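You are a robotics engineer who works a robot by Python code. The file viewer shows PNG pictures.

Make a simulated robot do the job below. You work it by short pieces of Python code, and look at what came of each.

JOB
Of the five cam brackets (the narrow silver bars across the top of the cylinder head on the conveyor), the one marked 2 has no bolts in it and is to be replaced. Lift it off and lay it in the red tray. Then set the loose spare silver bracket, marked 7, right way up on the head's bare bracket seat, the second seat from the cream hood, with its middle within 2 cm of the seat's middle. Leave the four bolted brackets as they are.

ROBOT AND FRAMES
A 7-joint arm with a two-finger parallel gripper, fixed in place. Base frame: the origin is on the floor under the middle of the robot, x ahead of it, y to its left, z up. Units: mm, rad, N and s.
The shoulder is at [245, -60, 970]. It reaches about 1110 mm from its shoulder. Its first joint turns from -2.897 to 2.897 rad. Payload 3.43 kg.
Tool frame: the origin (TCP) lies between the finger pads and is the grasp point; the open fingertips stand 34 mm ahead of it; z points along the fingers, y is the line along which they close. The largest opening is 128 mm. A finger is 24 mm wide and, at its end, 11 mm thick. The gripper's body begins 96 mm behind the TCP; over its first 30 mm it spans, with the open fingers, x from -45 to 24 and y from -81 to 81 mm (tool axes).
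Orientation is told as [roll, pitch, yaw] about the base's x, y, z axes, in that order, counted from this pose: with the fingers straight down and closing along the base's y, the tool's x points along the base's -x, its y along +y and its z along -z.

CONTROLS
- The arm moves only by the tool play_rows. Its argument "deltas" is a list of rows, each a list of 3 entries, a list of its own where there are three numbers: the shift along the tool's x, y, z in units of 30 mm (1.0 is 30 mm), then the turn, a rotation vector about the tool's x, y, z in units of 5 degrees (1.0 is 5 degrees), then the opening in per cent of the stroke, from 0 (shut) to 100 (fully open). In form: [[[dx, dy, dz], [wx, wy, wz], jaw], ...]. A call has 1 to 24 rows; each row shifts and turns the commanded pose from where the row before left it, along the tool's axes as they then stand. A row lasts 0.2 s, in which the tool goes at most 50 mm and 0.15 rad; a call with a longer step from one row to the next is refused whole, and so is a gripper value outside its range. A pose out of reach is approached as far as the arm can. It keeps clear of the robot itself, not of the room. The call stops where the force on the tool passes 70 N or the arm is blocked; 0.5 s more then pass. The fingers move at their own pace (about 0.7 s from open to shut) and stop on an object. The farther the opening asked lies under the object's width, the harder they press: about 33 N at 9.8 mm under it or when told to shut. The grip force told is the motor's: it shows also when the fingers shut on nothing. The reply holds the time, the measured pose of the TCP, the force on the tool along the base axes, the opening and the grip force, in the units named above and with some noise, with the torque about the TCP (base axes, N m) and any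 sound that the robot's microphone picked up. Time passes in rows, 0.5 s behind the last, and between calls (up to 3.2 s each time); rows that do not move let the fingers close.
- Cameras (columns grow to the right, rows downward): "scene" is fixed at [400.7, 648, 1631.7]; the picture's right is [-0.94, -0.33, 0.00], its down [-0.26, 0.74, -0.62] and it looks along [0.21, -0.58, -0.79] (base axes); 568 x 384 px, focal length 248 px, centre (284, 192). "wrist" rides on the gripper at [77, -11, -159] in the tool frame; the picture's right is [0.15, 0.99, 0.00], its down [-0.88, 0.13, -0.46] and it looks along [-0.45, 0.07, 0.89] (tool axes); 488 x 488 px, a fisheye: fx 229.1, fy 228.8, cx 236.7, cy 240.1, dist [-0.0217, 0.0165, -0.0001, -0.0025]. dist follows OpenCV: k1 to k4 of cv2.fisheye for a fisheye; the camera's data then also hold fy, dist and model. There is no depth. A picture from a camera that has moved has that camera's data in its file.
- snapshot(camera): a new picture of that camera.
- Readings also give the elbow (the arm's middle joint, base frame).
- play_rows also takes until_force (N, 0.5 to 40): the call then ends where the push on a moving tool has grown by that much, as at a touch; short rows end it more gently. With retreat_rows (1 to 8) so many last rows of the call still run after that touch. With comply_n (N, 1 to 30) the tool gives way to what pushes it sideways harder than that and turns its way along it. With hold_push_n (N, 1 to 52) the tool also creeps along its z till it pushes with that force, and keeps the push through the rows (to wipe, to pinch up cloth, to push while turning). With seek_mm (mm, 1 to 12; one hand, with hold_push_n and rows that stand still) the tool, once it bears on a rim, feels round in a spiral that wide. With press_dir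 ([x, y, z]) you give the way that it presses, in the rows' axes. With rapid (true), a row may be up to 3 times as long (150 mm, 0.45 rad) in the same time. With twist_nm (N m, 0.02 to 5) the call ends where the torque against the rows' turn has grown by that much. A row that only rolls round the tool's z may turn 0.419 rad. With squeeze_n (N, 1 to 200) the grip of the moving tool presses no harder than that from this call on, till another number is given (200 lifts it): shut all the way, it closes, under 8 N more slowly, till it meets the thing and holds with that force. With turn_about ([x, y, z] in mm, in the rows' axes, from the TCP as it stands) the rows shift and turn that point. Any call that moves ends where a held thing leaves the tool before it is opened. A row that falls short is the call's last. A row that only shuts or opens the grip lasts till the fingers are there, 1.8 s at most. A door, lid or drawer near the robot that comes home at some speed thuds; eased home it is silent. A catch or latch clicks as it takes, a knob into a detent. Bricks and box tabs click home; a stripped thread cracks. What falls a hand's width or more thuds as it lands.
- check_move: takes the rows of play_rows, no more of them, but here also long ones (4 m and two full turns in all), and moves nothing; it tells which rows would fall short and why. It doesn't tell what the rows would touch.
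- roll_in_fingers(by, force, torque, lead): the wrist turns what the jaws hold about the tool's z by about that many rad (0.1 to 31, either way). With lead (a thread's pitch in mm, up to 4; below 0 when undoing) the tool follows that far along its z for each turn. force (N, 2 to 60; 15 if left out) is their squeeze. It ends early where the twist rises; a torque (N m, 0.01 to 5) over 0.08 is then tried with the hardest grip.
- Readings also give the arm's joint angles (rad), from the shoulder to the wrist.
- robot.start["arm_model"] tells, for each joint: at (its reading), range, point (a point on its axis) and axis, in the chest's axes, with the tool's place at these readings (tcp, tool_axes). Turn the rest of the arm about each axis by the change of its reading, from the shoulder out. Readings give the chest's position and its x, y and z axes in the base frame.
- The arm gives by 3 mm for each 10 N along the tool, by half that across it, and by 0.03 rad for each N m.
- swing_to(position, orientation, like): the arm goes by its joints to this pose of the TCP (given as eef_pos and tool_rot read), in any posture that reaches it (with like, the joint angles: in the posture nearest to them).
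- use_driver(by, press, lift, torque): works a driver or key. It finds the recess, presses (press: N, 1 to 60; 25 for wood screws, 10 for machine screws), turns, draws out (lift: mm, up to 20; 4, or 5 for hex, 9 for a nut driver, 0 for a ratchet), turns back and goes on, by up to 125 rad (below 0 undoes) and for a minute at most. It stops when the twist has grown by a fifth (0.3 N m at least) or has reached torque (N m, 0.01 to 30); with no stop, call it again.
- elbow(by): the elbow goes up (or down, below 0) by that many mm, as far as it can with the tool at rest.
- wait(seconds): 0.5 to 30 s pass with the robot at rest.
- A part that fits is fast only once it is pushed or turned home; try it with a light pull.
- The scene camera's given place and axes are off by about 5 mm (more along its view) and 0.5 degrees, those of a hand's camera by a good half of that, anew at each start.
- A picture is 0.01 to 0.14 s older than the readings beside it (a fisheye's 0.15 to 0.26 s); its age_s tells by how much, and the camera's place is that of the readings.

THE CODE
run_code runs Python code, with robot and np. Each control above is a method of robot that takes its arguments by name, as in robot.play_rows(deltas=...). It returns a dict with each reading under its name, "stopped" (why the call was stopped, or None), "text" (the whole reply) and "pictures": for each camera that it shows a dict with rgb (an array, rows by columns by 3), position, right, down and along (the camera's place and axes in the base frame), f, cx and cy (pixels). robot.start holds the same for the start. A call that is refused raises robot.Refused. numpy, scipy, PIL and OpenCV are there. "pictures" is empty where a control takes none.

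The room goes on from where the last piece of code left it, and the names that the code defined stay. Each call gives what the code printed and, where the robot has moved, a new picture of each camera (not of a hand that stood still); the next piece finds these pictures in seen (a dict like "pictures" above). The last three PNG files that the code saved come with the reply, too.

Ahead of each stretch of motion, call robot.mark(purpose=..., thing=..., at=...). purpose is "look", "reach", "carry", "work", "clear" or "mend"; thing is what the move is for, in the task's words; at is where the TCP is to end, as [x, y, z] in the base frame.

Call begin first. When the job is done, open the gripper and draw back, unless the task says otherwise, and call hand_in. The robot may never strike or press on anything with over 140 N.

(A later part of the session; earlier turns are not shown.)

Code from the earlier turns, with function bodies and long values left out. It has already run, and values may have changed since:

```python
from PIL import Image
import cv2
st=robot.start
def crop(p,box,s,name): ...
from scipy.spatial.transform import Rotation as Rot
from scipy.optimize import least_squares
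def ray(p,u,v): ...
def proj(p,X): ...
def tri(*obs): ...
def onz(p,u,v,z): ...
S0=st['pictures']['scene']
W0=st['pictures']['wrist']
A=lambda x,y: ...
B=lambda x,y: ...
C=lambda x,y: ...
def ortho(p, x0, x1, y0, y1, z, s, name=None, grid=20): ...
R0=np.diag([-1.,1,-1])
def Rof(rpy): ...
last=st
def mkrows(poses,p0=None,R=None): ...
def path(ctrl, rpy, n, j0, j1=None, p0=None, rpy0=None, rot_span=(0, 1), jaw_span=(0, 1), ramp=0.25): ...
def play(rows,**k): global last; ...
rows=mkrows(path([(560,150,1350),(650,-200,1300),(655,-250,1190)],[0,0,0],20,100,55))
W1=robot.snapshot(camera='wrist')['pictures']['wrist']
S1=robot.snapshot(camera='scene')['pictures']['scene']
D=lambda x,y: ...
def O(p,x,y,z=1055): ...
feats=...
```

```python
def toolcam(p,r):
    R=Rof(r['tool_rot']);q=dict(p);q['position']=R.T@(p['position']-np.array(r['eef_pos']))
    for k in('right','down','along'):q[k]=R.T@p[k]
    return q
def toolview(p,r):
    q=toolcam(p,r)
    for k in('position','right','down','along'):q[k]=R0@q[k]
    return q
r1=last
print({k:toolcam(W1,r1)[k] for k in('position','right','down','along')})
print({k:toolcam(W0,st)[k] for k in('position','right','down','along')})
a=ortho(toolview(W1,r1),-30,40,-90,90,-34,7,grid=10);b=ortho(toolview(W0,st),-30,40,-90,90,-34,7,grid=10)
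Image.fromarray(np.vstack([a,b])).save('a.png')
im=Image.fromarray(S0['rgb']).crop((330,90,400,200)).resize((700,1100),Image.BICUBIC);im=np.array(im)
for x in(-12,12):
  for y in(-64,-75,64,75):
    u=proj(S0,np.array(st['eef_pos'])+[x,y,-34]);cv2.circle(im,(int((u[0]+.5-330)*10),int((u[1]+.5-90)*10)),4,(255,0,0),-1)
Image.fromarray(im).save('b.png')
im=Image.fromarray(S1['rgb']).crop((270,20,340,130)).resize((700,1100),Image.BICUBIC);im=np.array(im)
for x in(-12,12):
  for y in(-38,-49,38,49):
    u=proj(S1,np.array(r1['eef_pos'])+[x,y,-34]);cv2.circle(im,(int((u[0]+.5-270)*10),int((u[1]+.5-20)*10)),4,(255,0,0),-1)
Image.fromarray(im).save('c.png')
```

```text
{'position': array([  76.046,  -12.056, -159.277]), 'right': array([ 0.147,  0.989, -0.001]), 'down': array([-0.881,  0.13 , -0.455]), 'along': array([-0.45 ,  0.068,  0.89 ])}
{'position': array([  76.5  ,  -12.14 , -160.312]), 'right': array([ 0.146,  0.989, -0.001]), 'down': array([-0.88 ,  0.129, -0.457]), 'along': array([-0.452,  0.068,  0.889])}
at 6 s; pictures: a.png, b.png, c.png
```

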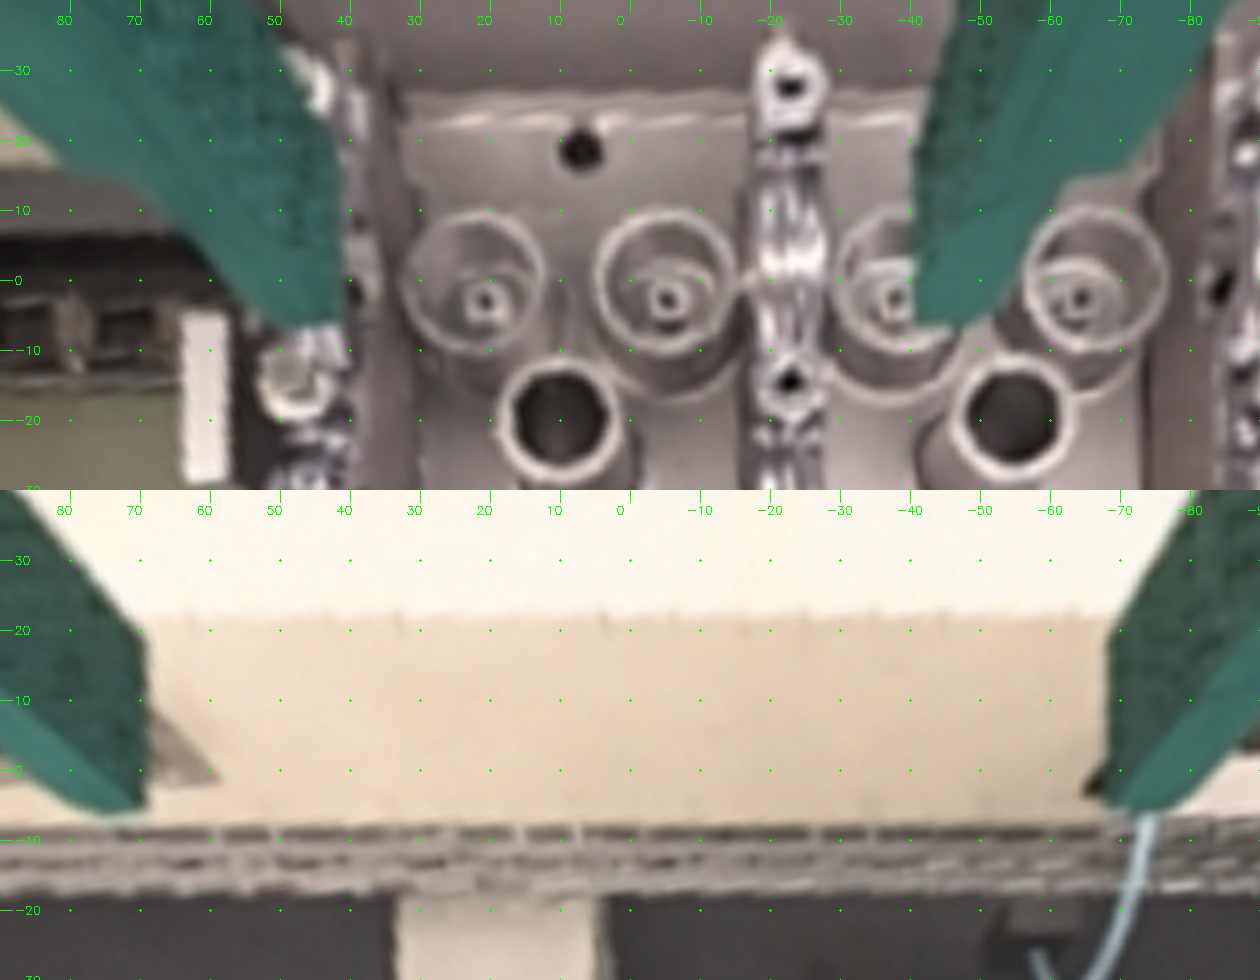

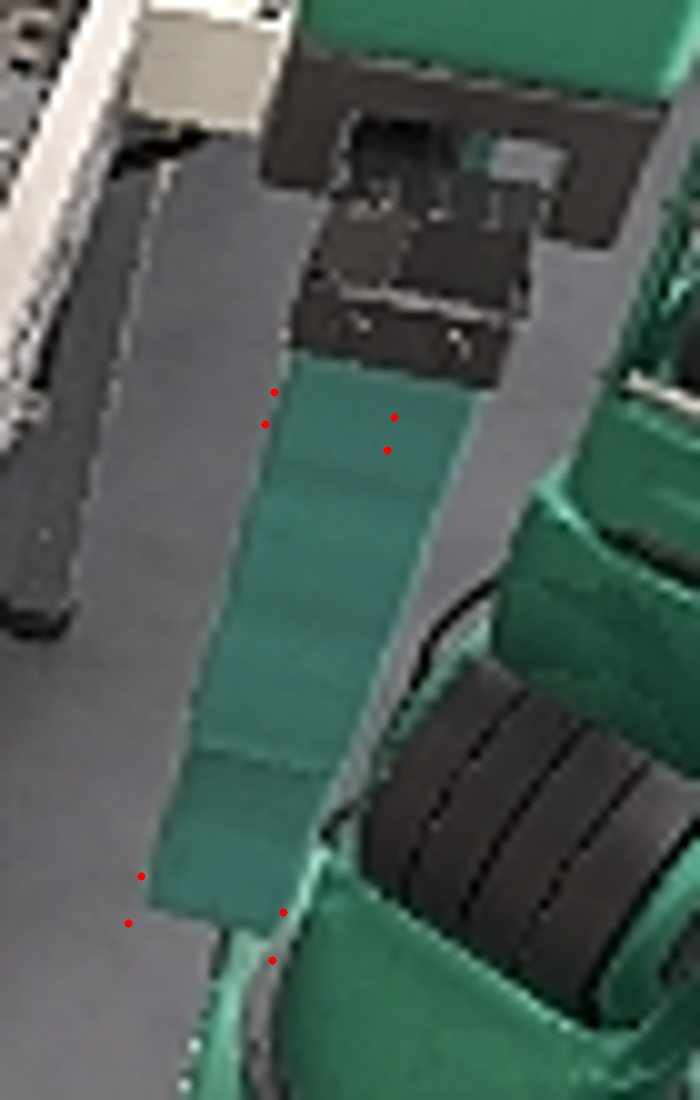

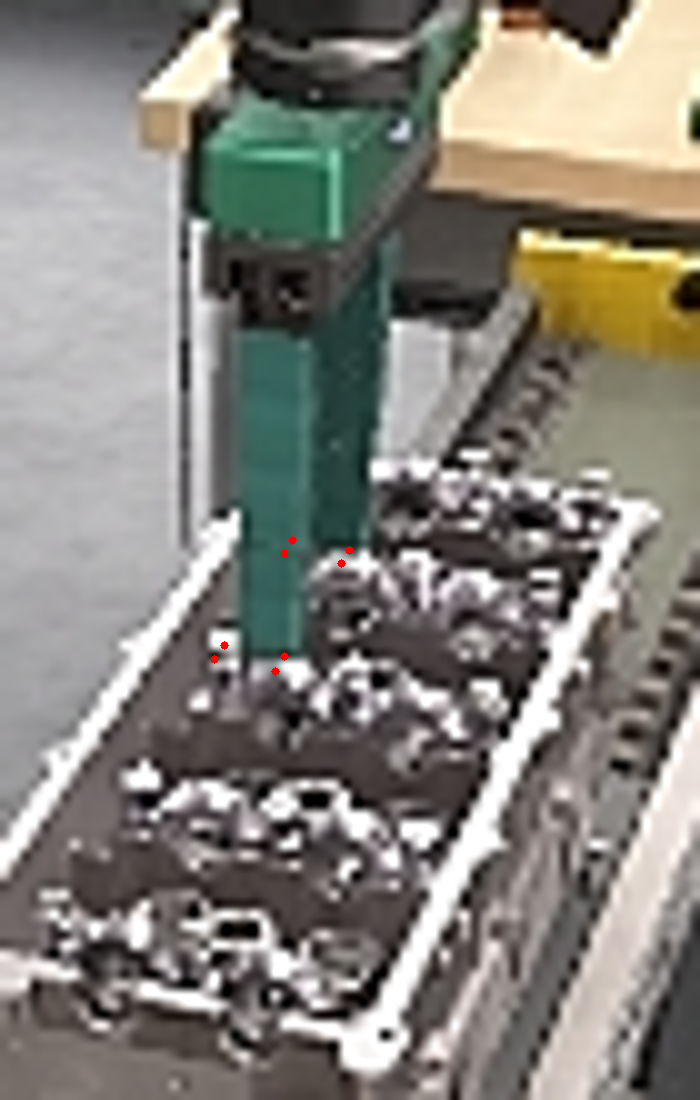

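```python
def avg(cam,n=6):
    ps=[robot.snapshot(camera=cam)['pictures'][cam] for _ in range(n)]
    q=dict(ps[-1]);q['rgb']=np.mean([p['rgb'].astype(float) for p in ps],0).round().astype(np.uint8)
    for k in('position','right','down','along'):q[k]=np.mean([p[k] for p in ps],0)
    return q
W1a=avg('wrist');print(W1a['position'],W1a['along'],W1a['right'])
def side(p,x0,x1,z0,z1,y,s,grid=10):
    X,Z=np.meshgrid(np.arange(x0,x1,1/s),np.arange(z1,z0,-1/s));P=np.stack([X,np.full_like(X,y),Z],-1)
    uv=proj(p,P).astype(np.float32)
    im=cv2.remap(np.ascontiguousarray(p['rgb']),uv[...,0],uv[...,1],cv2.INTER_CUBIC)
    for z in range(int(np.ceil(z0/grid)*grid),int(z1),grid):
        r=int((z1-z)*s);cv2.putText(im,str(z),(2,r+4),0,0.4,(0,255,0),1)
        for x in range(int(np.ceil(x0/grid)*grid),int(x1),grid):
            cv2.circle(im,(int((x-x0)*s),r),1,(0,255,0),-1)
    for x in range(int(np.ceil(x0/grid)*grid),int(x1),grid):cv2.putText(im,str(x),(int((x-x0)*s)-10,12),0,0.4,(0,255,0),1)
    return im
Image.fromarray(np.vstack([side(W1a,590,780,1000,1080,y,6) for y in(-490,-598)])).save('a.png')
Image.fromarray(np.vstack([side(W0,590,780,1000,1080,y,6) for y in(-274,-382)])).save('b.png')
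ortho(W1a,580,800,-660,-130,1035,3,'c.png');
```

```text
[ 587.9 -269.  1338.2] [ 0.448  0.077 -0.891] [-0.149  0.989  0.011]
at 6 s; pictures: a.png, b.png, c.png
```

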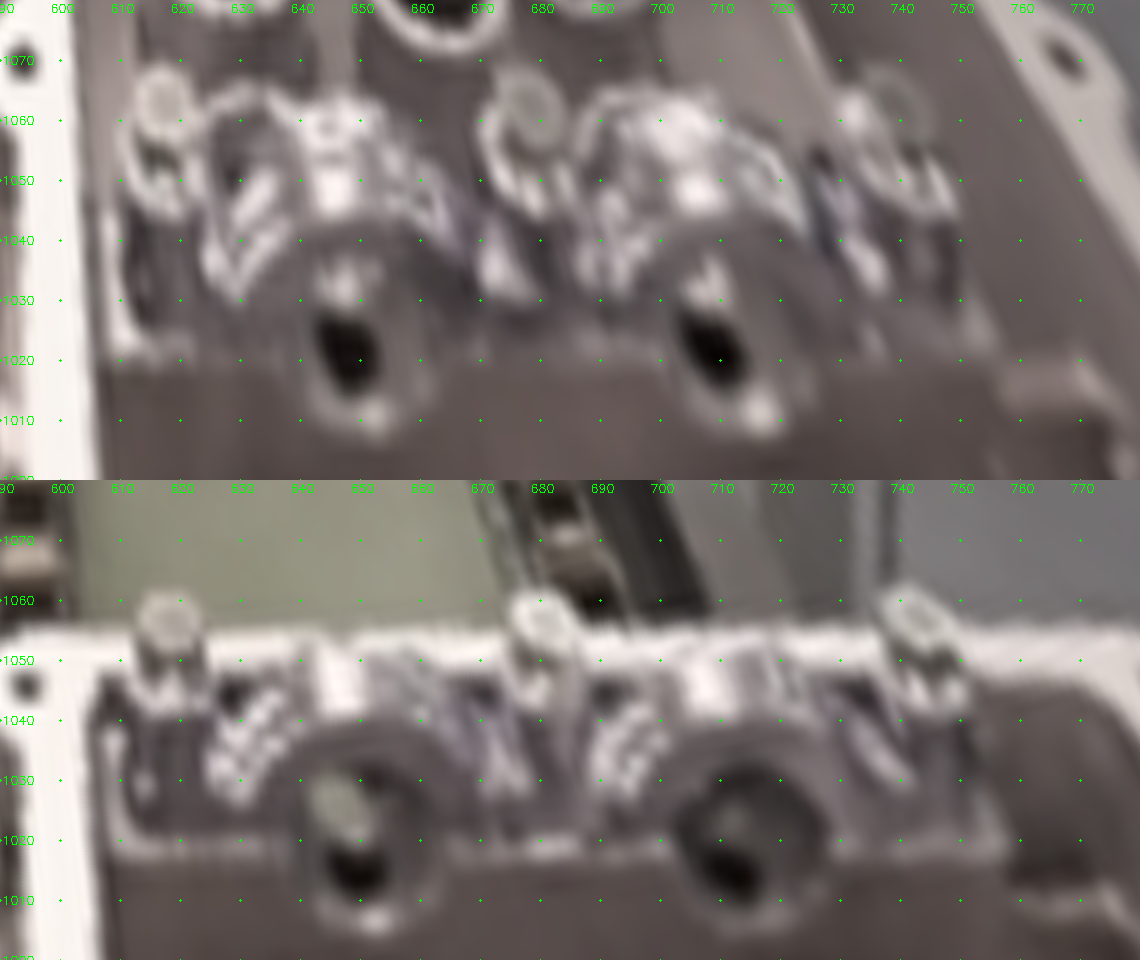

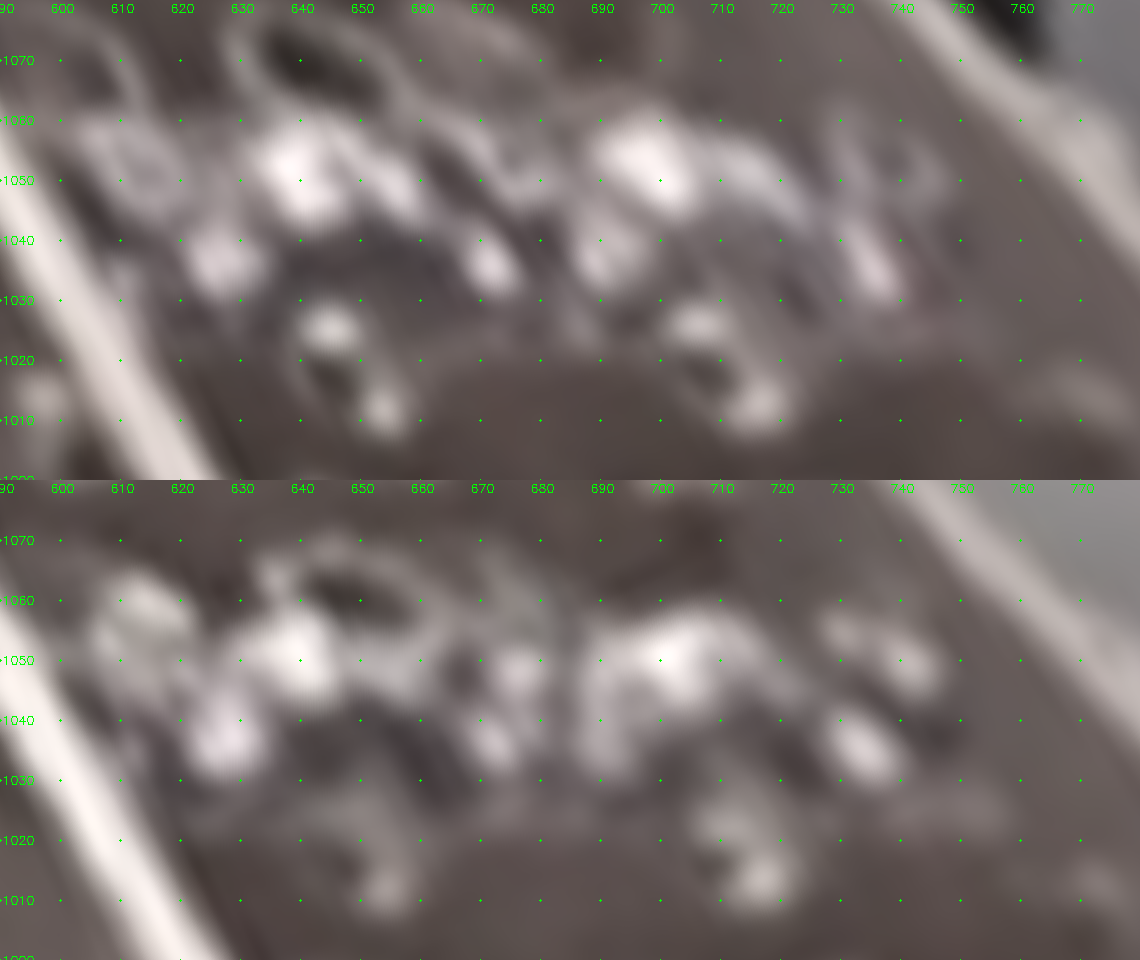

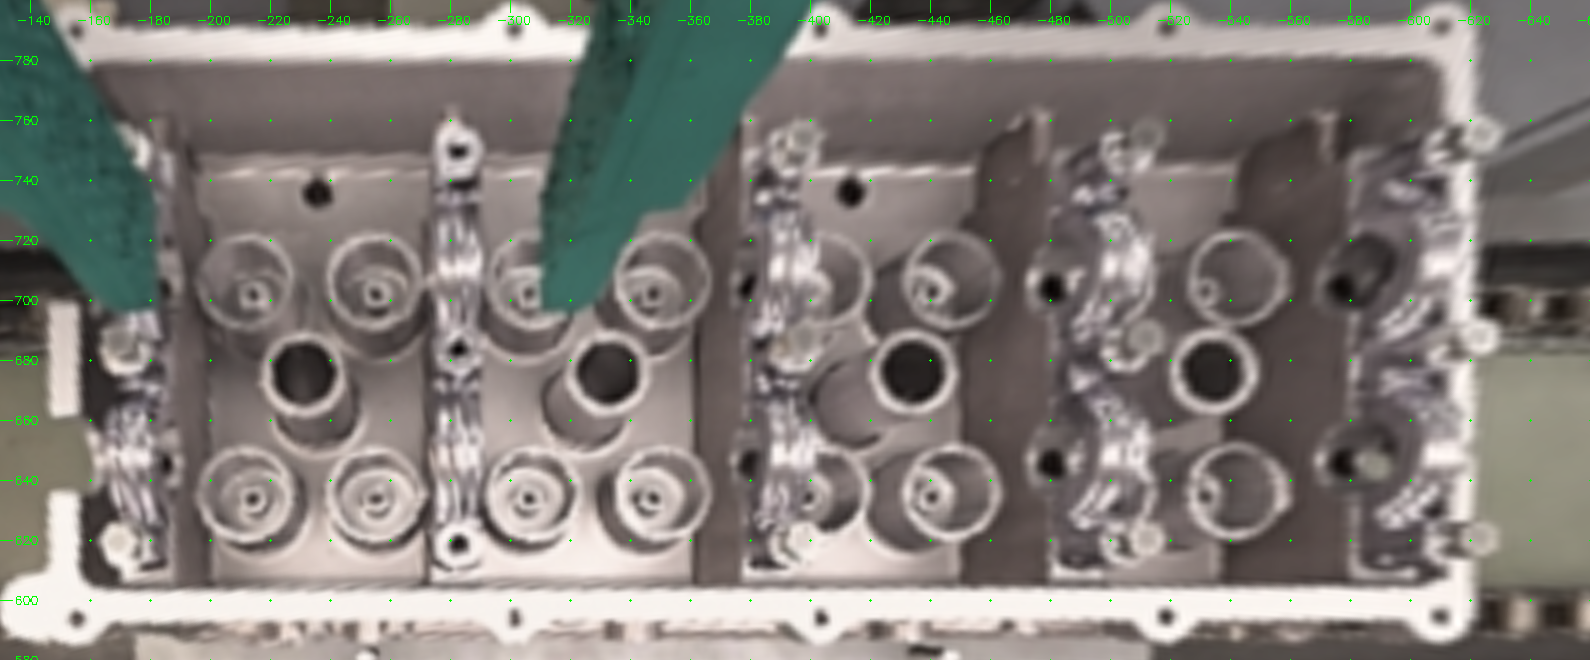

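```python
crop(W1a,(395,170,488,320),7,'a.png')
crop(S0,(335,130,385,195),16,'b.png')
F=dict(feats);F.pop('b2far');F.pop('b2near')
F['far corner near']=[(S0,*A(760,250)),O(W1,594,-610,1035)]
F['far corner far']=[(S0,*A(457,201)),O(W1,791,-610,1035)]
F['corner far']=[(S0,*A(185,596)),O(W1,790,-155.5,1035)]
F['tri1']=[(S0,*B(778,270)),(W0,*C(678,430))];F['tri2']=[(S0,*B(697,421)),(W0,*C(824,452))]
F['spare near']=[(S0,*B(540,745)),(W0,*C(1119,485))]
F['switch']=[(S0,299,301),(W0,*C(1062,42))]
def adj(p,x):
    q=dict(p);q['position']=p['position']+x[:3];R=Rot.from_rotvec(x[3:6]).as_matrix()
    for k in('right','down','along'):q[k]=R@p[k]
    return q
def res(x):
    S=adj(S0,x);out=[x[:3]/8,x[3:6]/0.01]
    for n,o in F.items():
        o=[(S if p is S0 else p,u,v) for p,u,v in o];X,_=tri(*o)
        out+= [(proj(p,X)-[u,v])/0.4 for p,u,v in o]
    return np.concatenate(out)
s=least_squares(res,np.zeros(6),x_scale=[1,1,1,.001,.001,.001],loss='soft_l1');print(s.x,s.cost,np.sqrt(np.diag(np.linalg.inv(s.jac.T@s.jac))))
Sx=s.x;Sa=adj(S0,Sx)
for cam in(S0,Sa):
  for u,v in((150,905),(270,935)):
    o,d=ray(cam,330+u/10-.5,90+v/10-.5);y=st['eef_pos'][1]+73;print(o+d*(y-o[1])/d[1]-st['eef_pos'])
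  for u,v in((243,655),(300,662)):
    o,d=ray(cam,270+u/10-.5,20+v/10-.5);y=r1['eef_pos'][1]+47;print('  ',o+d*(y-o[1])/d[1]-r1['eef_pos'])
```

```text
[-1.84  -0.178 12.808  0.006 -0.002  0.011] 5.9554835108462045 [4.576 4.373 5.269 0.005 0.005 0.003]
[  9.434  73.    -30.536]
[-10.423  73.    -30.414]
   [  1.48   47.    -31.177]
   [-20.97  47.   -29.86]
[ 11.38   73.    -21.485]
[ -8.582  73.    -21.158]
   [ 11.966  47.    -26.654]
   [-10.719  47.    -25.224]
at 6 s; pictures: a.png, b.png
```

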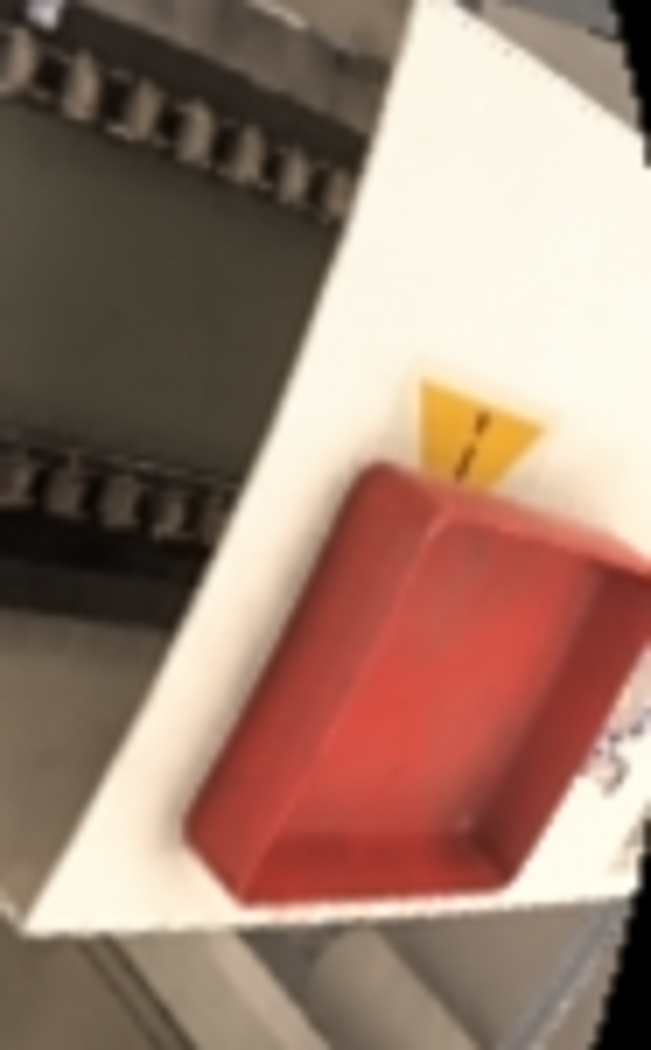

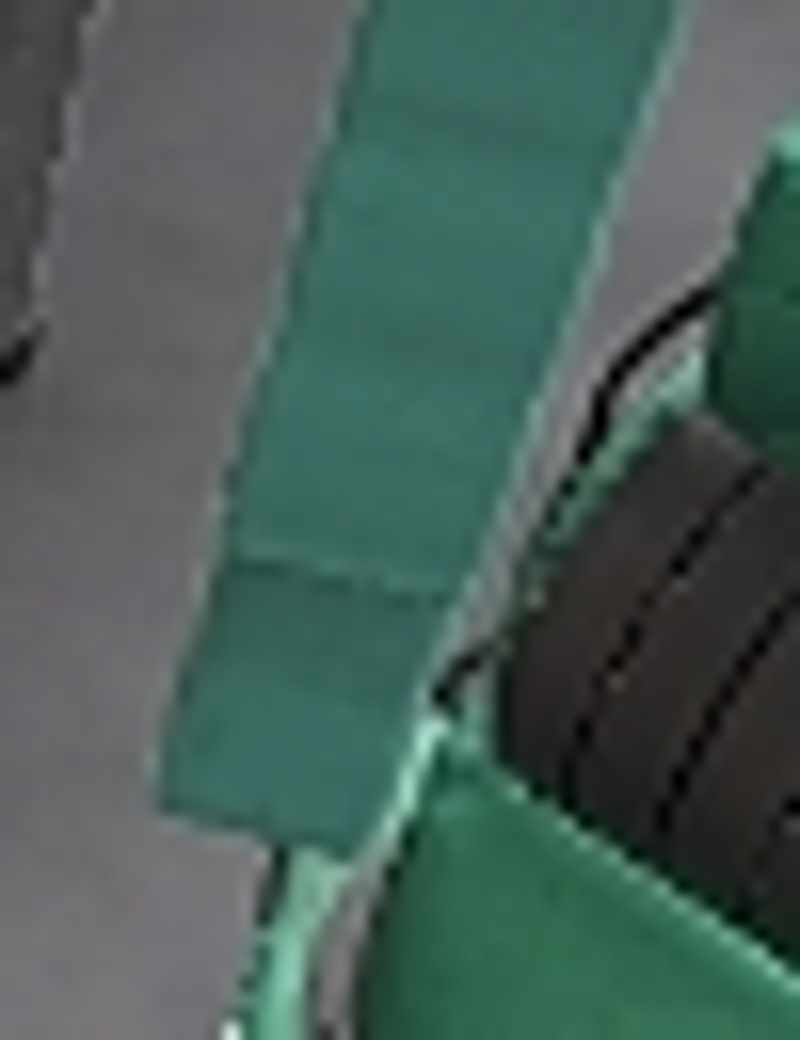

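```python
last=robot.wait(seconds=0.5);print(last['eef_pos'],last['tool_rot'])
robot.mark(purpose="reach",thing="cam bracket marked 2",at=[680,-282,1049])
r2=play(mkrows(path([(679.5,-282,1140),(679.5,-282,1092)],[0,0,0],8,60,33)))
W2=avg('wrist',4);print(W2['position'])
crop(W2,(140,90,340,290),5,'a.png')
ortho(W2,580,800,-400,-160,1046,4.5,'b.png',grid=10);
```

```text
[659.1, -252.9, 1185.2] [0.015, 0.017, 0.002]
t: 9.3
eef_pos: [677.7, -282.8, 1094.5]
tool_rot: [-0.02, -0.021, 0.003]
wrist_force: [0.1, 1.4, -0.5]
moment: [0.03, -0.01, -0.04]
width: 43.3
grasp_force: 0.0
joint angles: [-0.424, 0.089, -1.026, 1.794, -0.258, 1.251, -0.354]
elbow: [314.4, -67.8, 1421.3]
joints allow a turn about the tool's z of: [3.316, -3.142]
chest position: [257.5, -0.2, 965.8]
chest axes: [[0.9999, 0.0, -0.0137], [0.0, 1.0, 0.0], [0.0137, 0.0, 0.9999]]
[ 598.7 -290.5 1251.5]
at 9 s; pictures: scene, wrist, a.png, b.png
```

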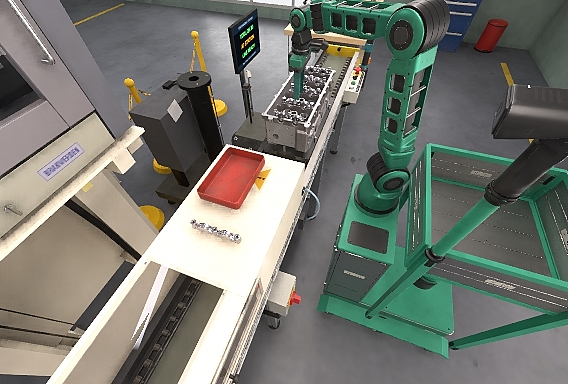

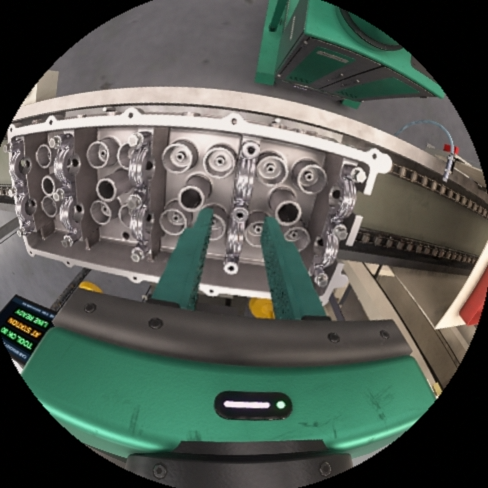

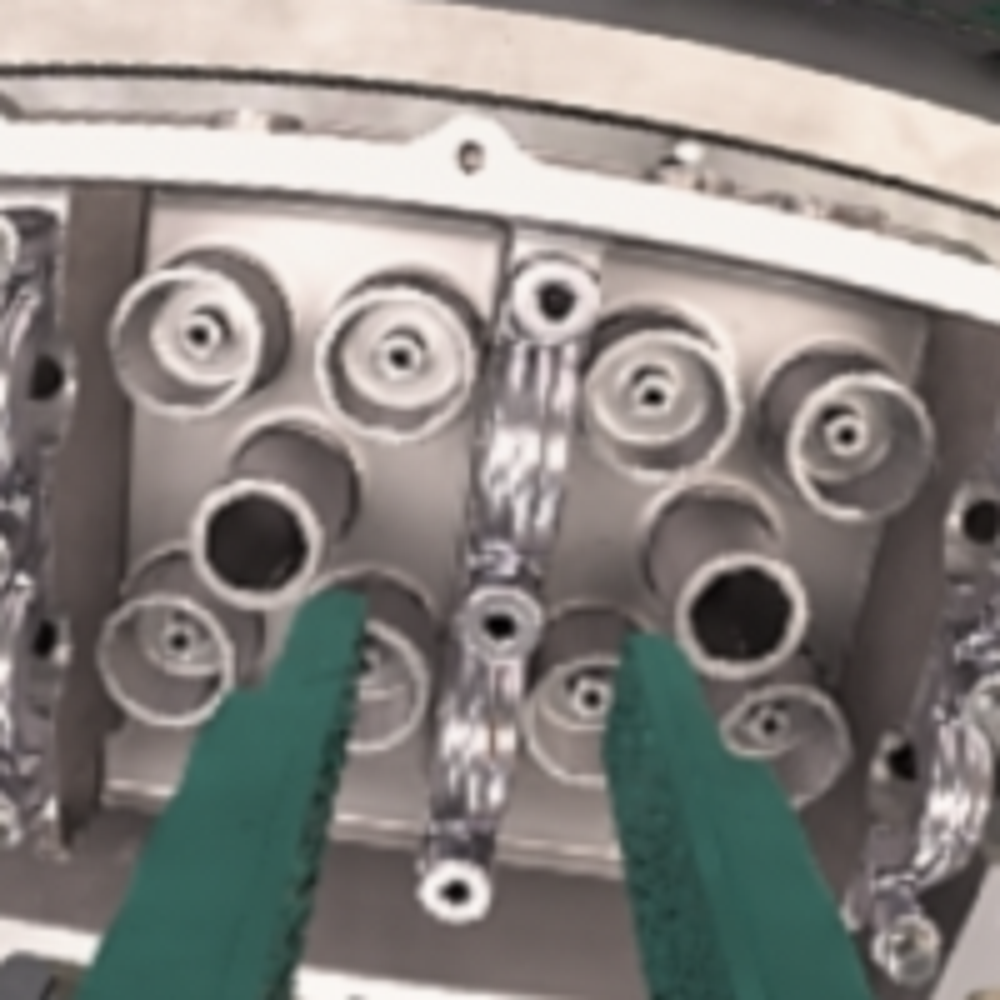

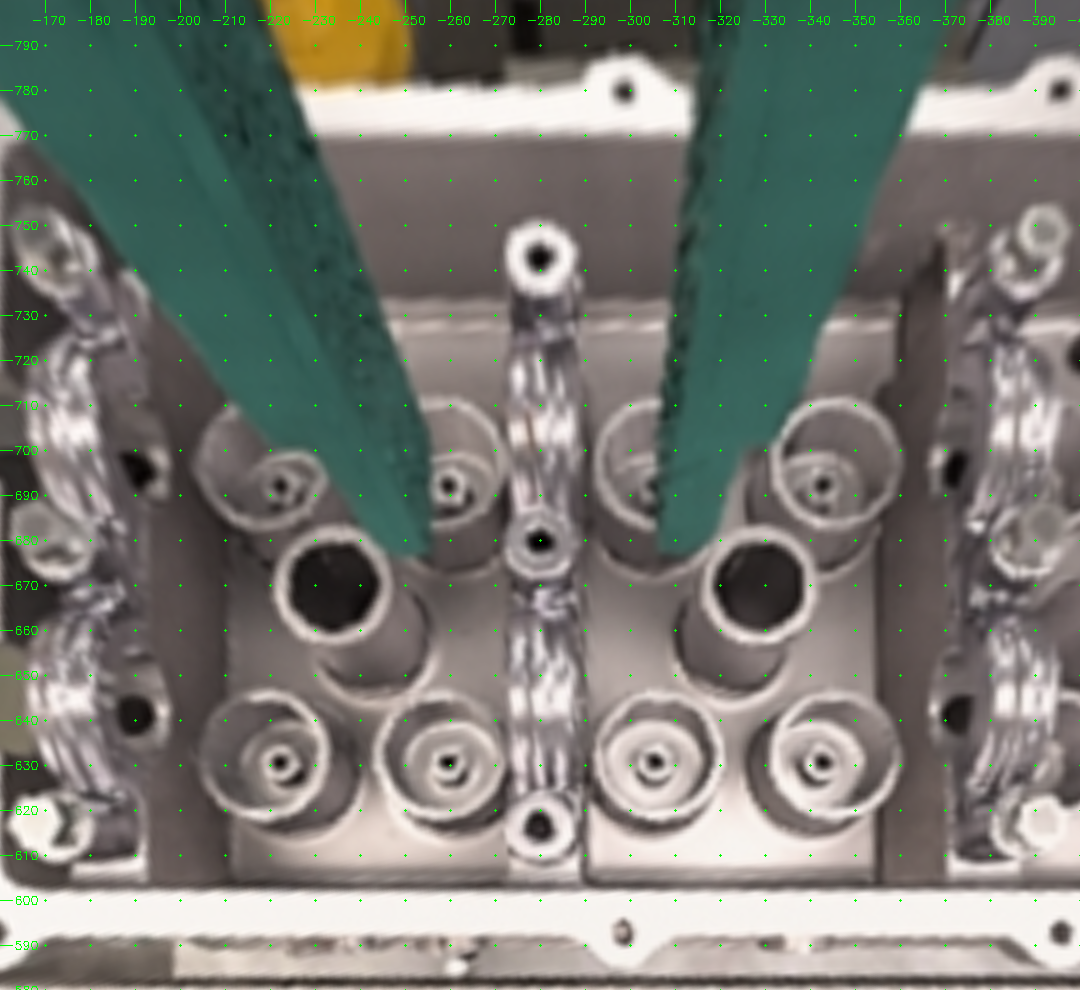

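```python
for i in range(2):
    last=robot.wait(seconds=0.5);print(last['t'],last['eef_pos'],last['tool_rot'],last['joint angles'],last['wrist_force'])
W2b=avg('wrist',3);r2b=last;print(W2b['position'],{k:toolcam(W2b,last)[k] for k in('position','right','down','along')})
print({k:toolcam(W2,r2)[k] for k in('position','right','down','along')})
ortho(W2b,580,800,-400,-160,1046,4.5,'b.png',grid=10);
```

```text
9.8 [677.6, -282.7, 1094.8] [-0.02, -0.021, 0.003] [-0.426, 0.089, -1.028, 1.794, -0.257, 1.253, -0.354] [-1.0, 0.4, -0.6]
10.3 [677.7, -282.7, 1094.8] [-0.02, -0.021, 0.003] [-0.426, 0.089, -1.028, 1.794, -0.258, 1.253, -0.354] [0.0, -0.4, 0.1]
[ 598.7 -290.3 1251.7] {'position': array([  75.71 ,  -10.532, -158.346]), 'right': array([ 0.145,  0.989, -0.002]), 'down': array([-0.882,  0.128, -0.454]), 'along': array([-0.449,  0.067,  0.891])}
{'position': array([  75.709,  -10.634, -158.444]), 'right': array([ 0.145,  0.989, -0.002]), 'down': array([-0.882,  0.129, -0.454]), 'along': array([-0.449,  0.068,  0.891])}
at 10 s; pictures: scene, wrist, b.png
```

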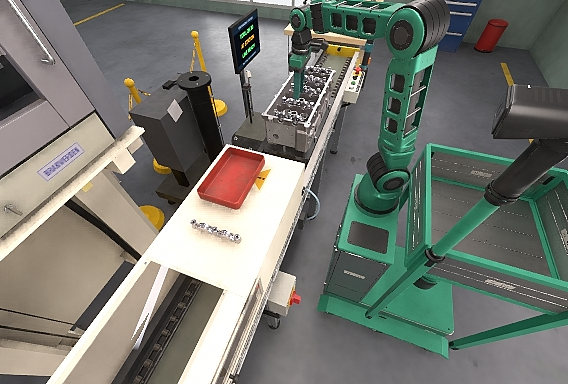

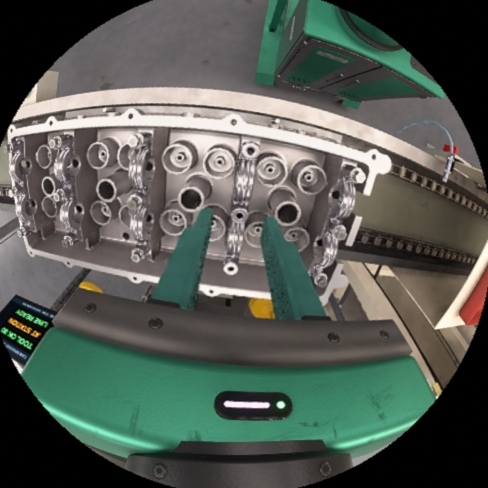

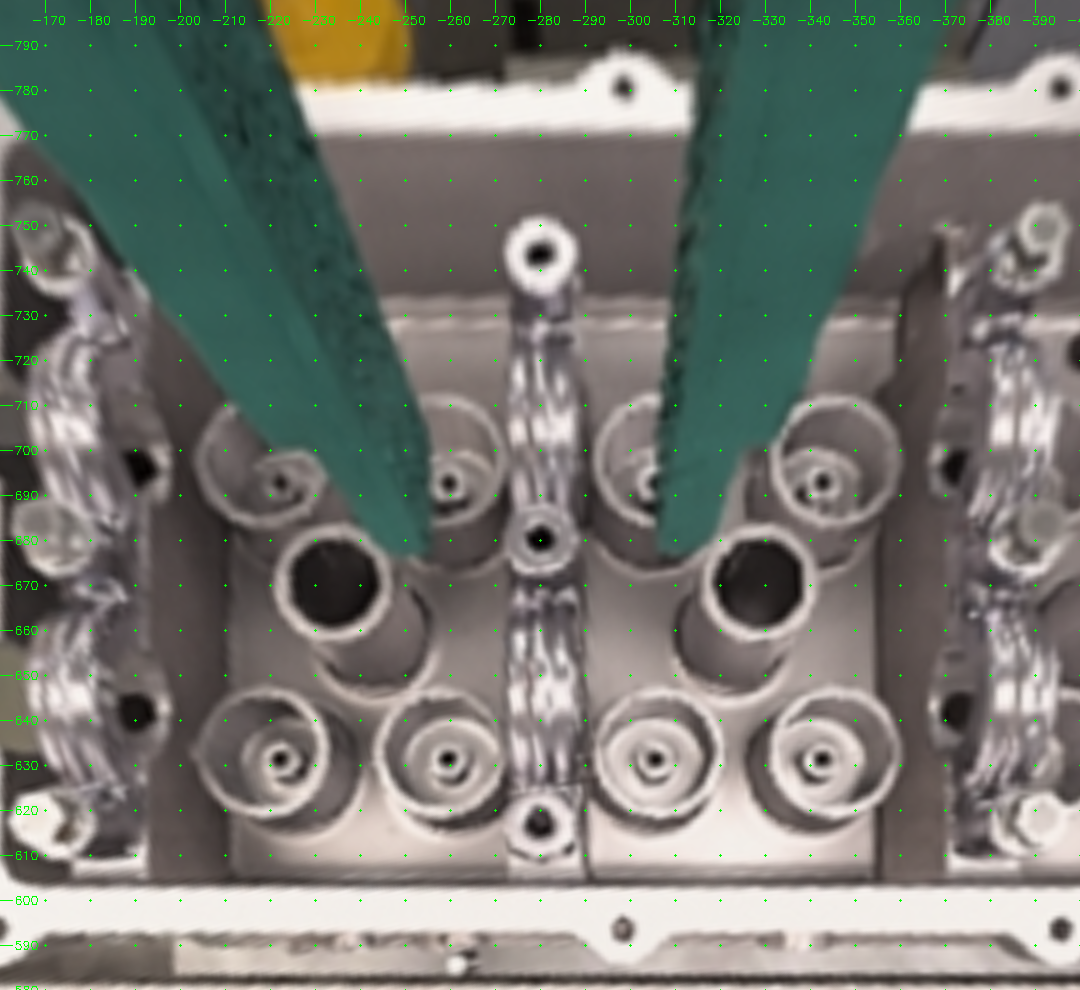

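```python
robot.mark(purpose="reach",thing="cam bracket marked 2",at=[680,-280.5,1050])
r3=play(mkrows(path([(679.5,-280.5,1075),(679.5,-280.5,1051)],[-0.002,-0.002,0.002],6,33,28)))
W3=avg('wrist',3);print(W3['position'])
crop(W3,(140,110,340,310),5,'a.png')
ortho(W3,580,800,-400,-160,1046,4.5,'b.png',grid=10);
crop(avg('scene',3),(260,70,340,150),12,'c.png')
```

```text
t: 11.8
eef_pos: [681.0, -281.1, 1049.2]
tool_rot: [-0.007, -0.009, 0.004]
wrist_force: [0.2, -1.1, -0.5]
moment: [0.01, 0.03, 0.01]
width: 37.5
grasp_force: 0.1
joint angles: [-0.354, 0.145, -0.991, 1.862, -0.325, 1.159, -0.332]
elbow: [339.2, -62.2, 1418.8]
joints allow a turn about the tool's z of: [3.316, -3.142]
chest position: [257.5, -0.2, 965.9]
chest axes: [[0.9999, 0.0, -0.0137], [0.0, 1.0, 0.0], [0.0137, 0.0, 0.9999]]
[ 602.9 -291.4 1207. ]
at 12 s; pictures: scene, wrist, a.png, b.png, c.png
```

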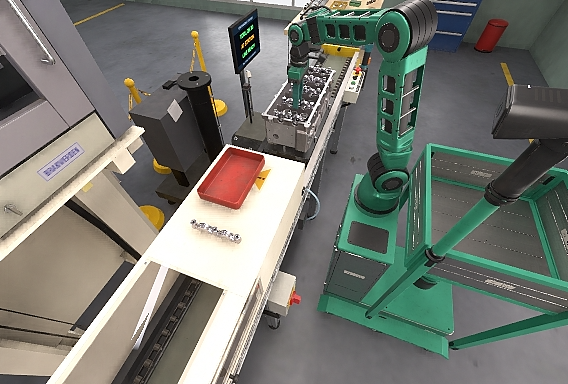

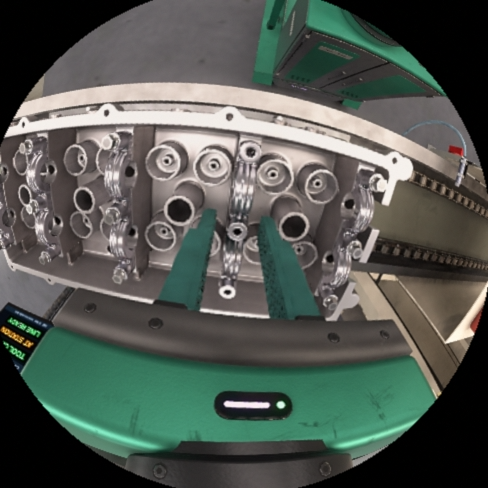

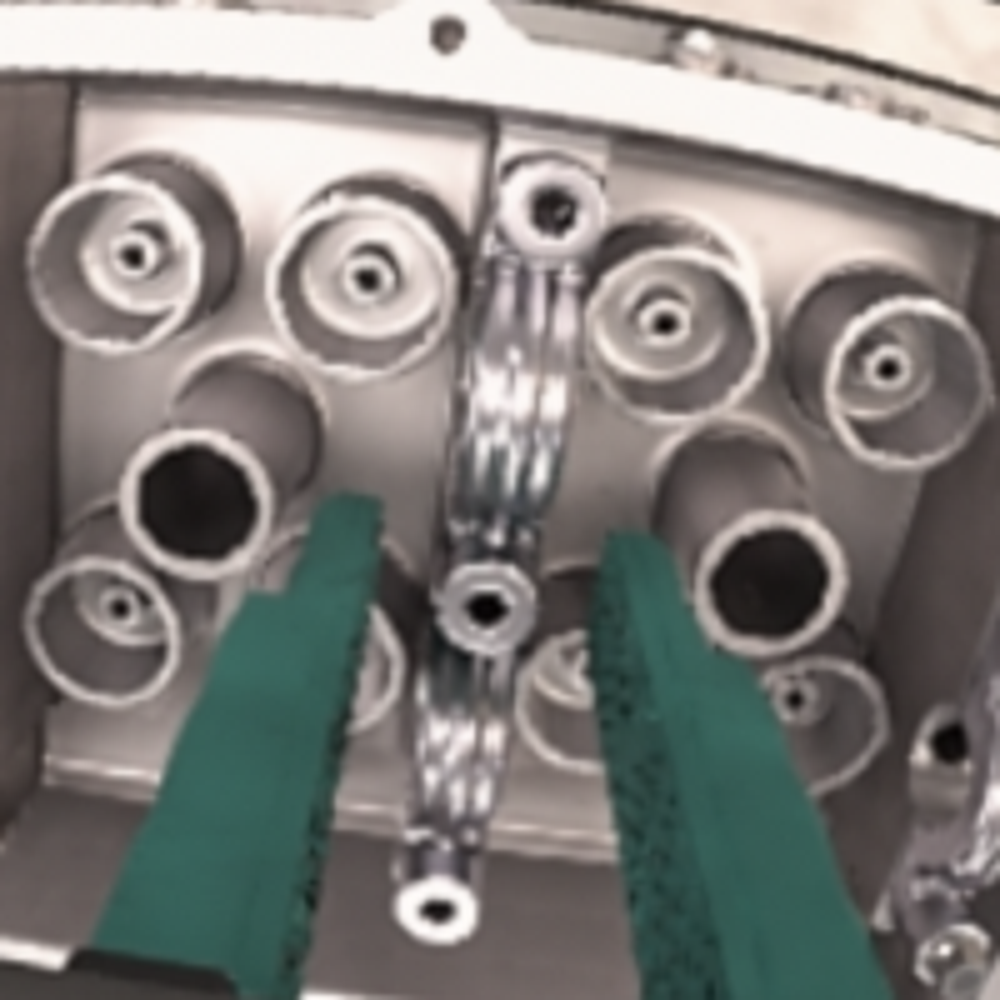

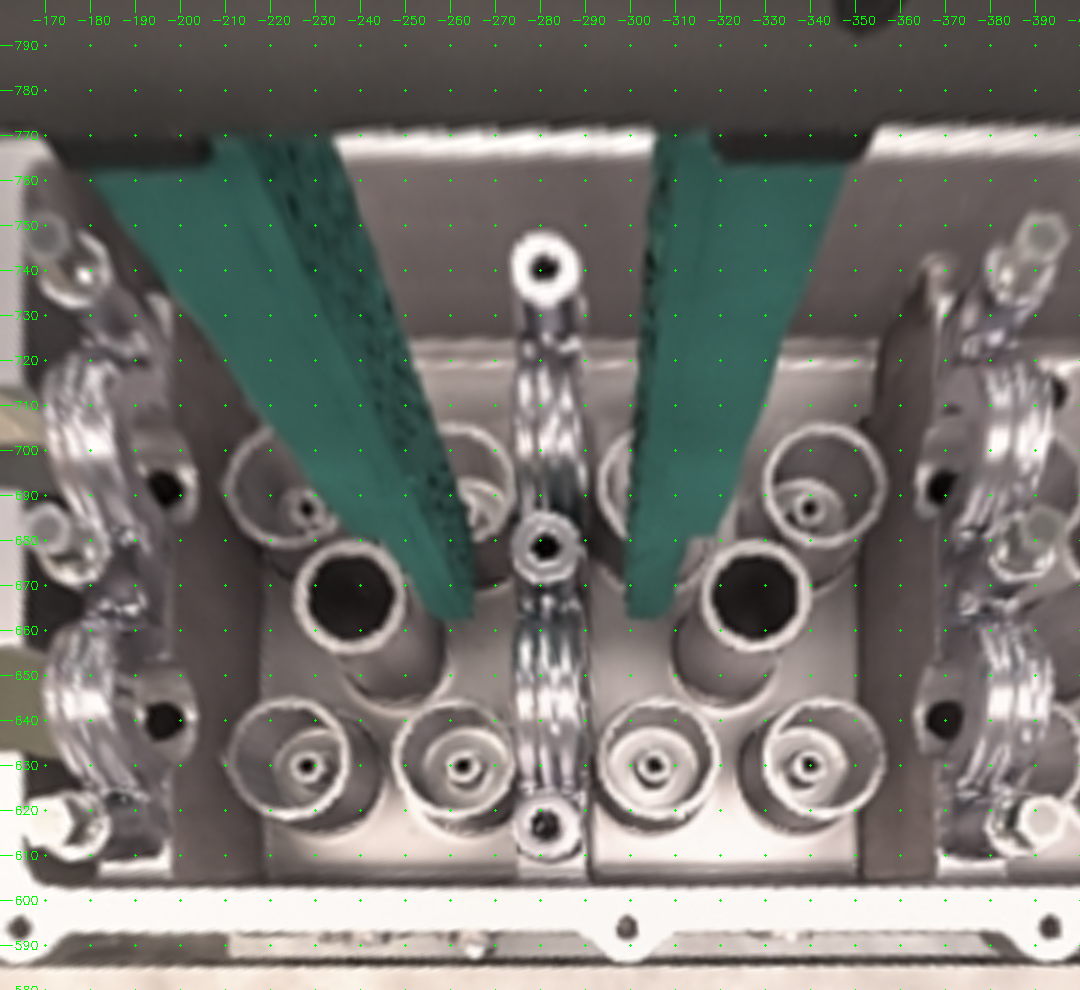

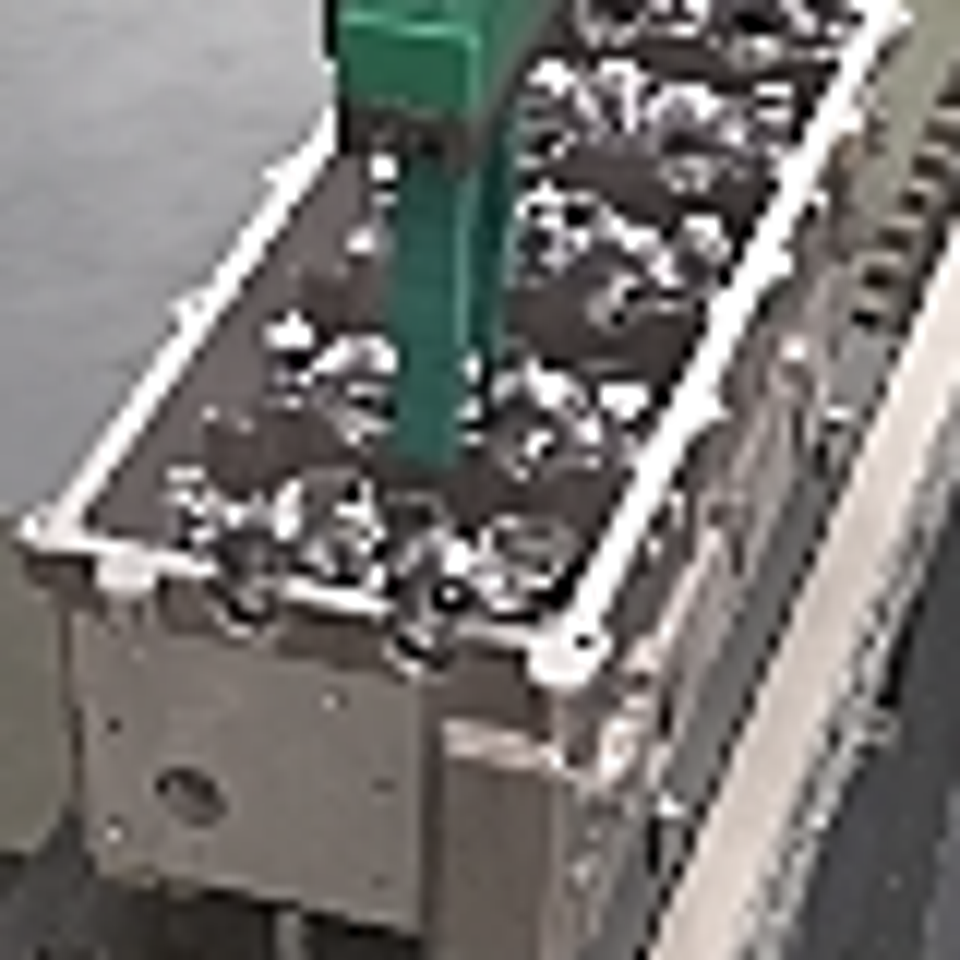

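```python
ex={'corner hole':[O(W3,594,-164.5,1046)],
'lug near1':[O(W2b,593.5,-298.5,1046),O(W3,594,-299.3,1046)],
'lug far1':[O(W2b,780.5,-298.5,1046)],'lug far2':[O(W2b,780.5,-395.5,1046)],
'tube1':[O(W2b,670.8,-233.8,1046),O(W3,667.5,-237.7,1046)],
'tube2':[O(W2b,670.8,-328.6,1046),O(W3,667.7,-328,1046)],
'b2far':[O(W2b,743.7,-280,1046),O(W3,740.5,-281,1046)],
'b2near':[O(W2b,616.8,-280,1046),O(W3,616.6,-281.2,1046)]}
for n in ex:
    print(n,'W0+W23',*tri(feats[n][1],*ex[n]),'| W1+W23',tri(feats[n][2],*ex[n])[0])
S3=avg('scene',3);S3a=adj(S3,Sx)
o,d=ray(S3a,260+425/12-.5,70+468/12-.5);y=-281+18.7+9;print('tip',o+d*(y-o[1])/d[1])
for u,v in((290,332),(625,398),(535,440)):
    o,d=ray(S3a,260+u/12-.5,70+v/12-.5);y=-281;print('boss',o+d*(y-o[1])/d[1])
```

```text
corner hole W0+W23 [ 593.716 -155.353 1034.676] [array([-0. , -0.1]), array([0.1, 0.4])] | W1+W23 [ 593.62  -155.455 1034.626]
lug near1 W0+W23 [ 593.567 -299.207 1036.773] [array([-0.1, -0.1]), array([-0.4,  0.3]), array([0.7, 0.2])] | W1+W23 [ 593.938 -298.727 1056.709]
lug far1 W0+W23 [ 789.083 -298.852 1036.725] [array([ 0. , -0.1]), array([-0. ,  0.2])] | W1+W23 [ 786.912 -299.718 1039.379]
lug far2 W0+W23 [ 787.512 -399.456 1038.394] [array([ 0., -0.]), array([-0. ,  0.2])] | W1+W23 [ 791.559 -403.051 1033.384]
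tube1 W0+W23 [ 680.248 -227.069 1018.2  ] [array([-0. , -0.4]), array([-0.7, -0.4]), array([0.9, 1.8])] | W1+W23 [ 679.354 -228.239 1019.936]
tube2 W0+W23 [ 679.373 -333.776 1019.496] [array([ 0. , -0.1]), array([-0.2, -0.6]), array([0.2, 1.1])] | W1+W23 [ 683.361 -336.781 1008.64 ]
b2far W0+W23 [ 741.476 -280.604 1047.304] [array([ 0.1, -0.1]), array([-0.3, -1. ]), array([0.2, 1.8])] | W1+W23 [ 746.661 -280.84  1040.315]
b2near W0+W23 [ 616.751 -280.579 1046.121] [array([-0., -0.]), array([-0.6, -0.1]), array([0.9, 0.4])] | W1+W23 [ 615.787 -281.327 1058.52 ]
tip [ 682.015 -253.3   1021.371]
boss [ 743.97  -281.    1046.484]
boss [ 617.368 -281.    1046.828]
boss [ 649.255 -281.    1023.05 ]
at 12 s; pictures: none, as the robot has not moved
```

```python
robot.mark(purpose="reach",thing="cam bracket marked 2",at=[680,-281,1051.5])
r4=play([[[0.015,0,-0.04],[0,0,0],20],[[0.015,0,-0.04],[0,0,0],14],[[0,0,0],[0,0,0],0],[[0,0,0],[0,0,0],0],[[0,0,0],[0,0,0],0]])
W4=avg('wrist',3)
crop(W4,(140,110,340,310),5,'a.png')
for n,s,w in [('tri1',B(778,270),C(678,430)),('tri2',B(697,421),C(824,452)),('spare near',B(540,745),C(1119,485)),('tray c',B(540,515),C(962,525)),('tray c2',B(728,180),C(645,495))]:
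    print(n,*tri((Sa,*s),(W0,*w)))
E=lambda x,y:(395+x/7-.5,170+y/7-.5)
for n,s,w in [('tri1',B(778,270),E(419,378)),('tri2',B(697,421),E(545,428)),('tray c2',B(728,180),E(447,505)),('t3',B(490,120),E(245,903)),('t4',B(260,425),E(508,886))]:
    print(n,*tri((Sa,*s),(W1a,*w)))
ortho(S3a,540,820,60,480,1104,3,'b.png');
```

```text
t: 13.0
eef_pos: [679.6, -280.9, 1049.9]
tool_rot: [-0.001, -0.007, 0.001]
wrist_force: [0.6, 0.7, -0.4]
mean force: [-0.26, -0.06, -0.12]
moment: [-0.04, -0.01, 0.08]
width: 15.7
grasp_force: 33.3
joint angles: [-0.344, 0.145, -0.986, 1.855, -0.339, 1.169, -0.323]
elbow: [336.8, -64.1, 1417.5]
joints allow a turn about the tool's z of: [3.316, -3.142]
chest position: [257.5, -0.2, 965.8]
chest axes: [[0.9999, 0.0, -0.0137], [0.0, 1.0, 0.0], [0.0137, 0.0, 0.9999]]
tri1 [ 624.395  160.495 1078.834] [array([0.1, 0.2]), array([-0.1,  0.2])]
tri2 [ 626.412  248.503 1075.247] [array([-0.1, -0.2]), array([ 0.1, -0.3])]
spare near [ 609.459  417.865 1099.108] [array([0., 0.]), array([-0.,  0.])]
tray c [ 650.9    332.208 1101.799] [array([0.5, 0.7]), array([-0.5,  0.9])]
tray c2 [ 651.085  147.697 1112.409] [array([0.3, 0.5]), array([-0.4,  0.6])]
tri1 [ 627.877  154.437 1072.508] [array([-0.1, -0. ]), array([ 0. , -0.2])]
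tri2 [ 627.825  246.195 1071.236] [array([-0.1, -0.1]), array([ 0. , -0.2])]
tray c2 [ 653.135  141.478 1107.013] [array([0.6, 0.3]), array([-0.1,  1.1])]
t3 [ 774.781  141.858 1108.055] [array([-0.4, -0.3]), array([ 0.1, -0.8])]
t4 [ 776.209  331.562 1105.759] [array([-0.1, -0. ]), array([ 0. , -0.1])]
at 13 s; pictures: scene, wrist, a.png, b.png
```

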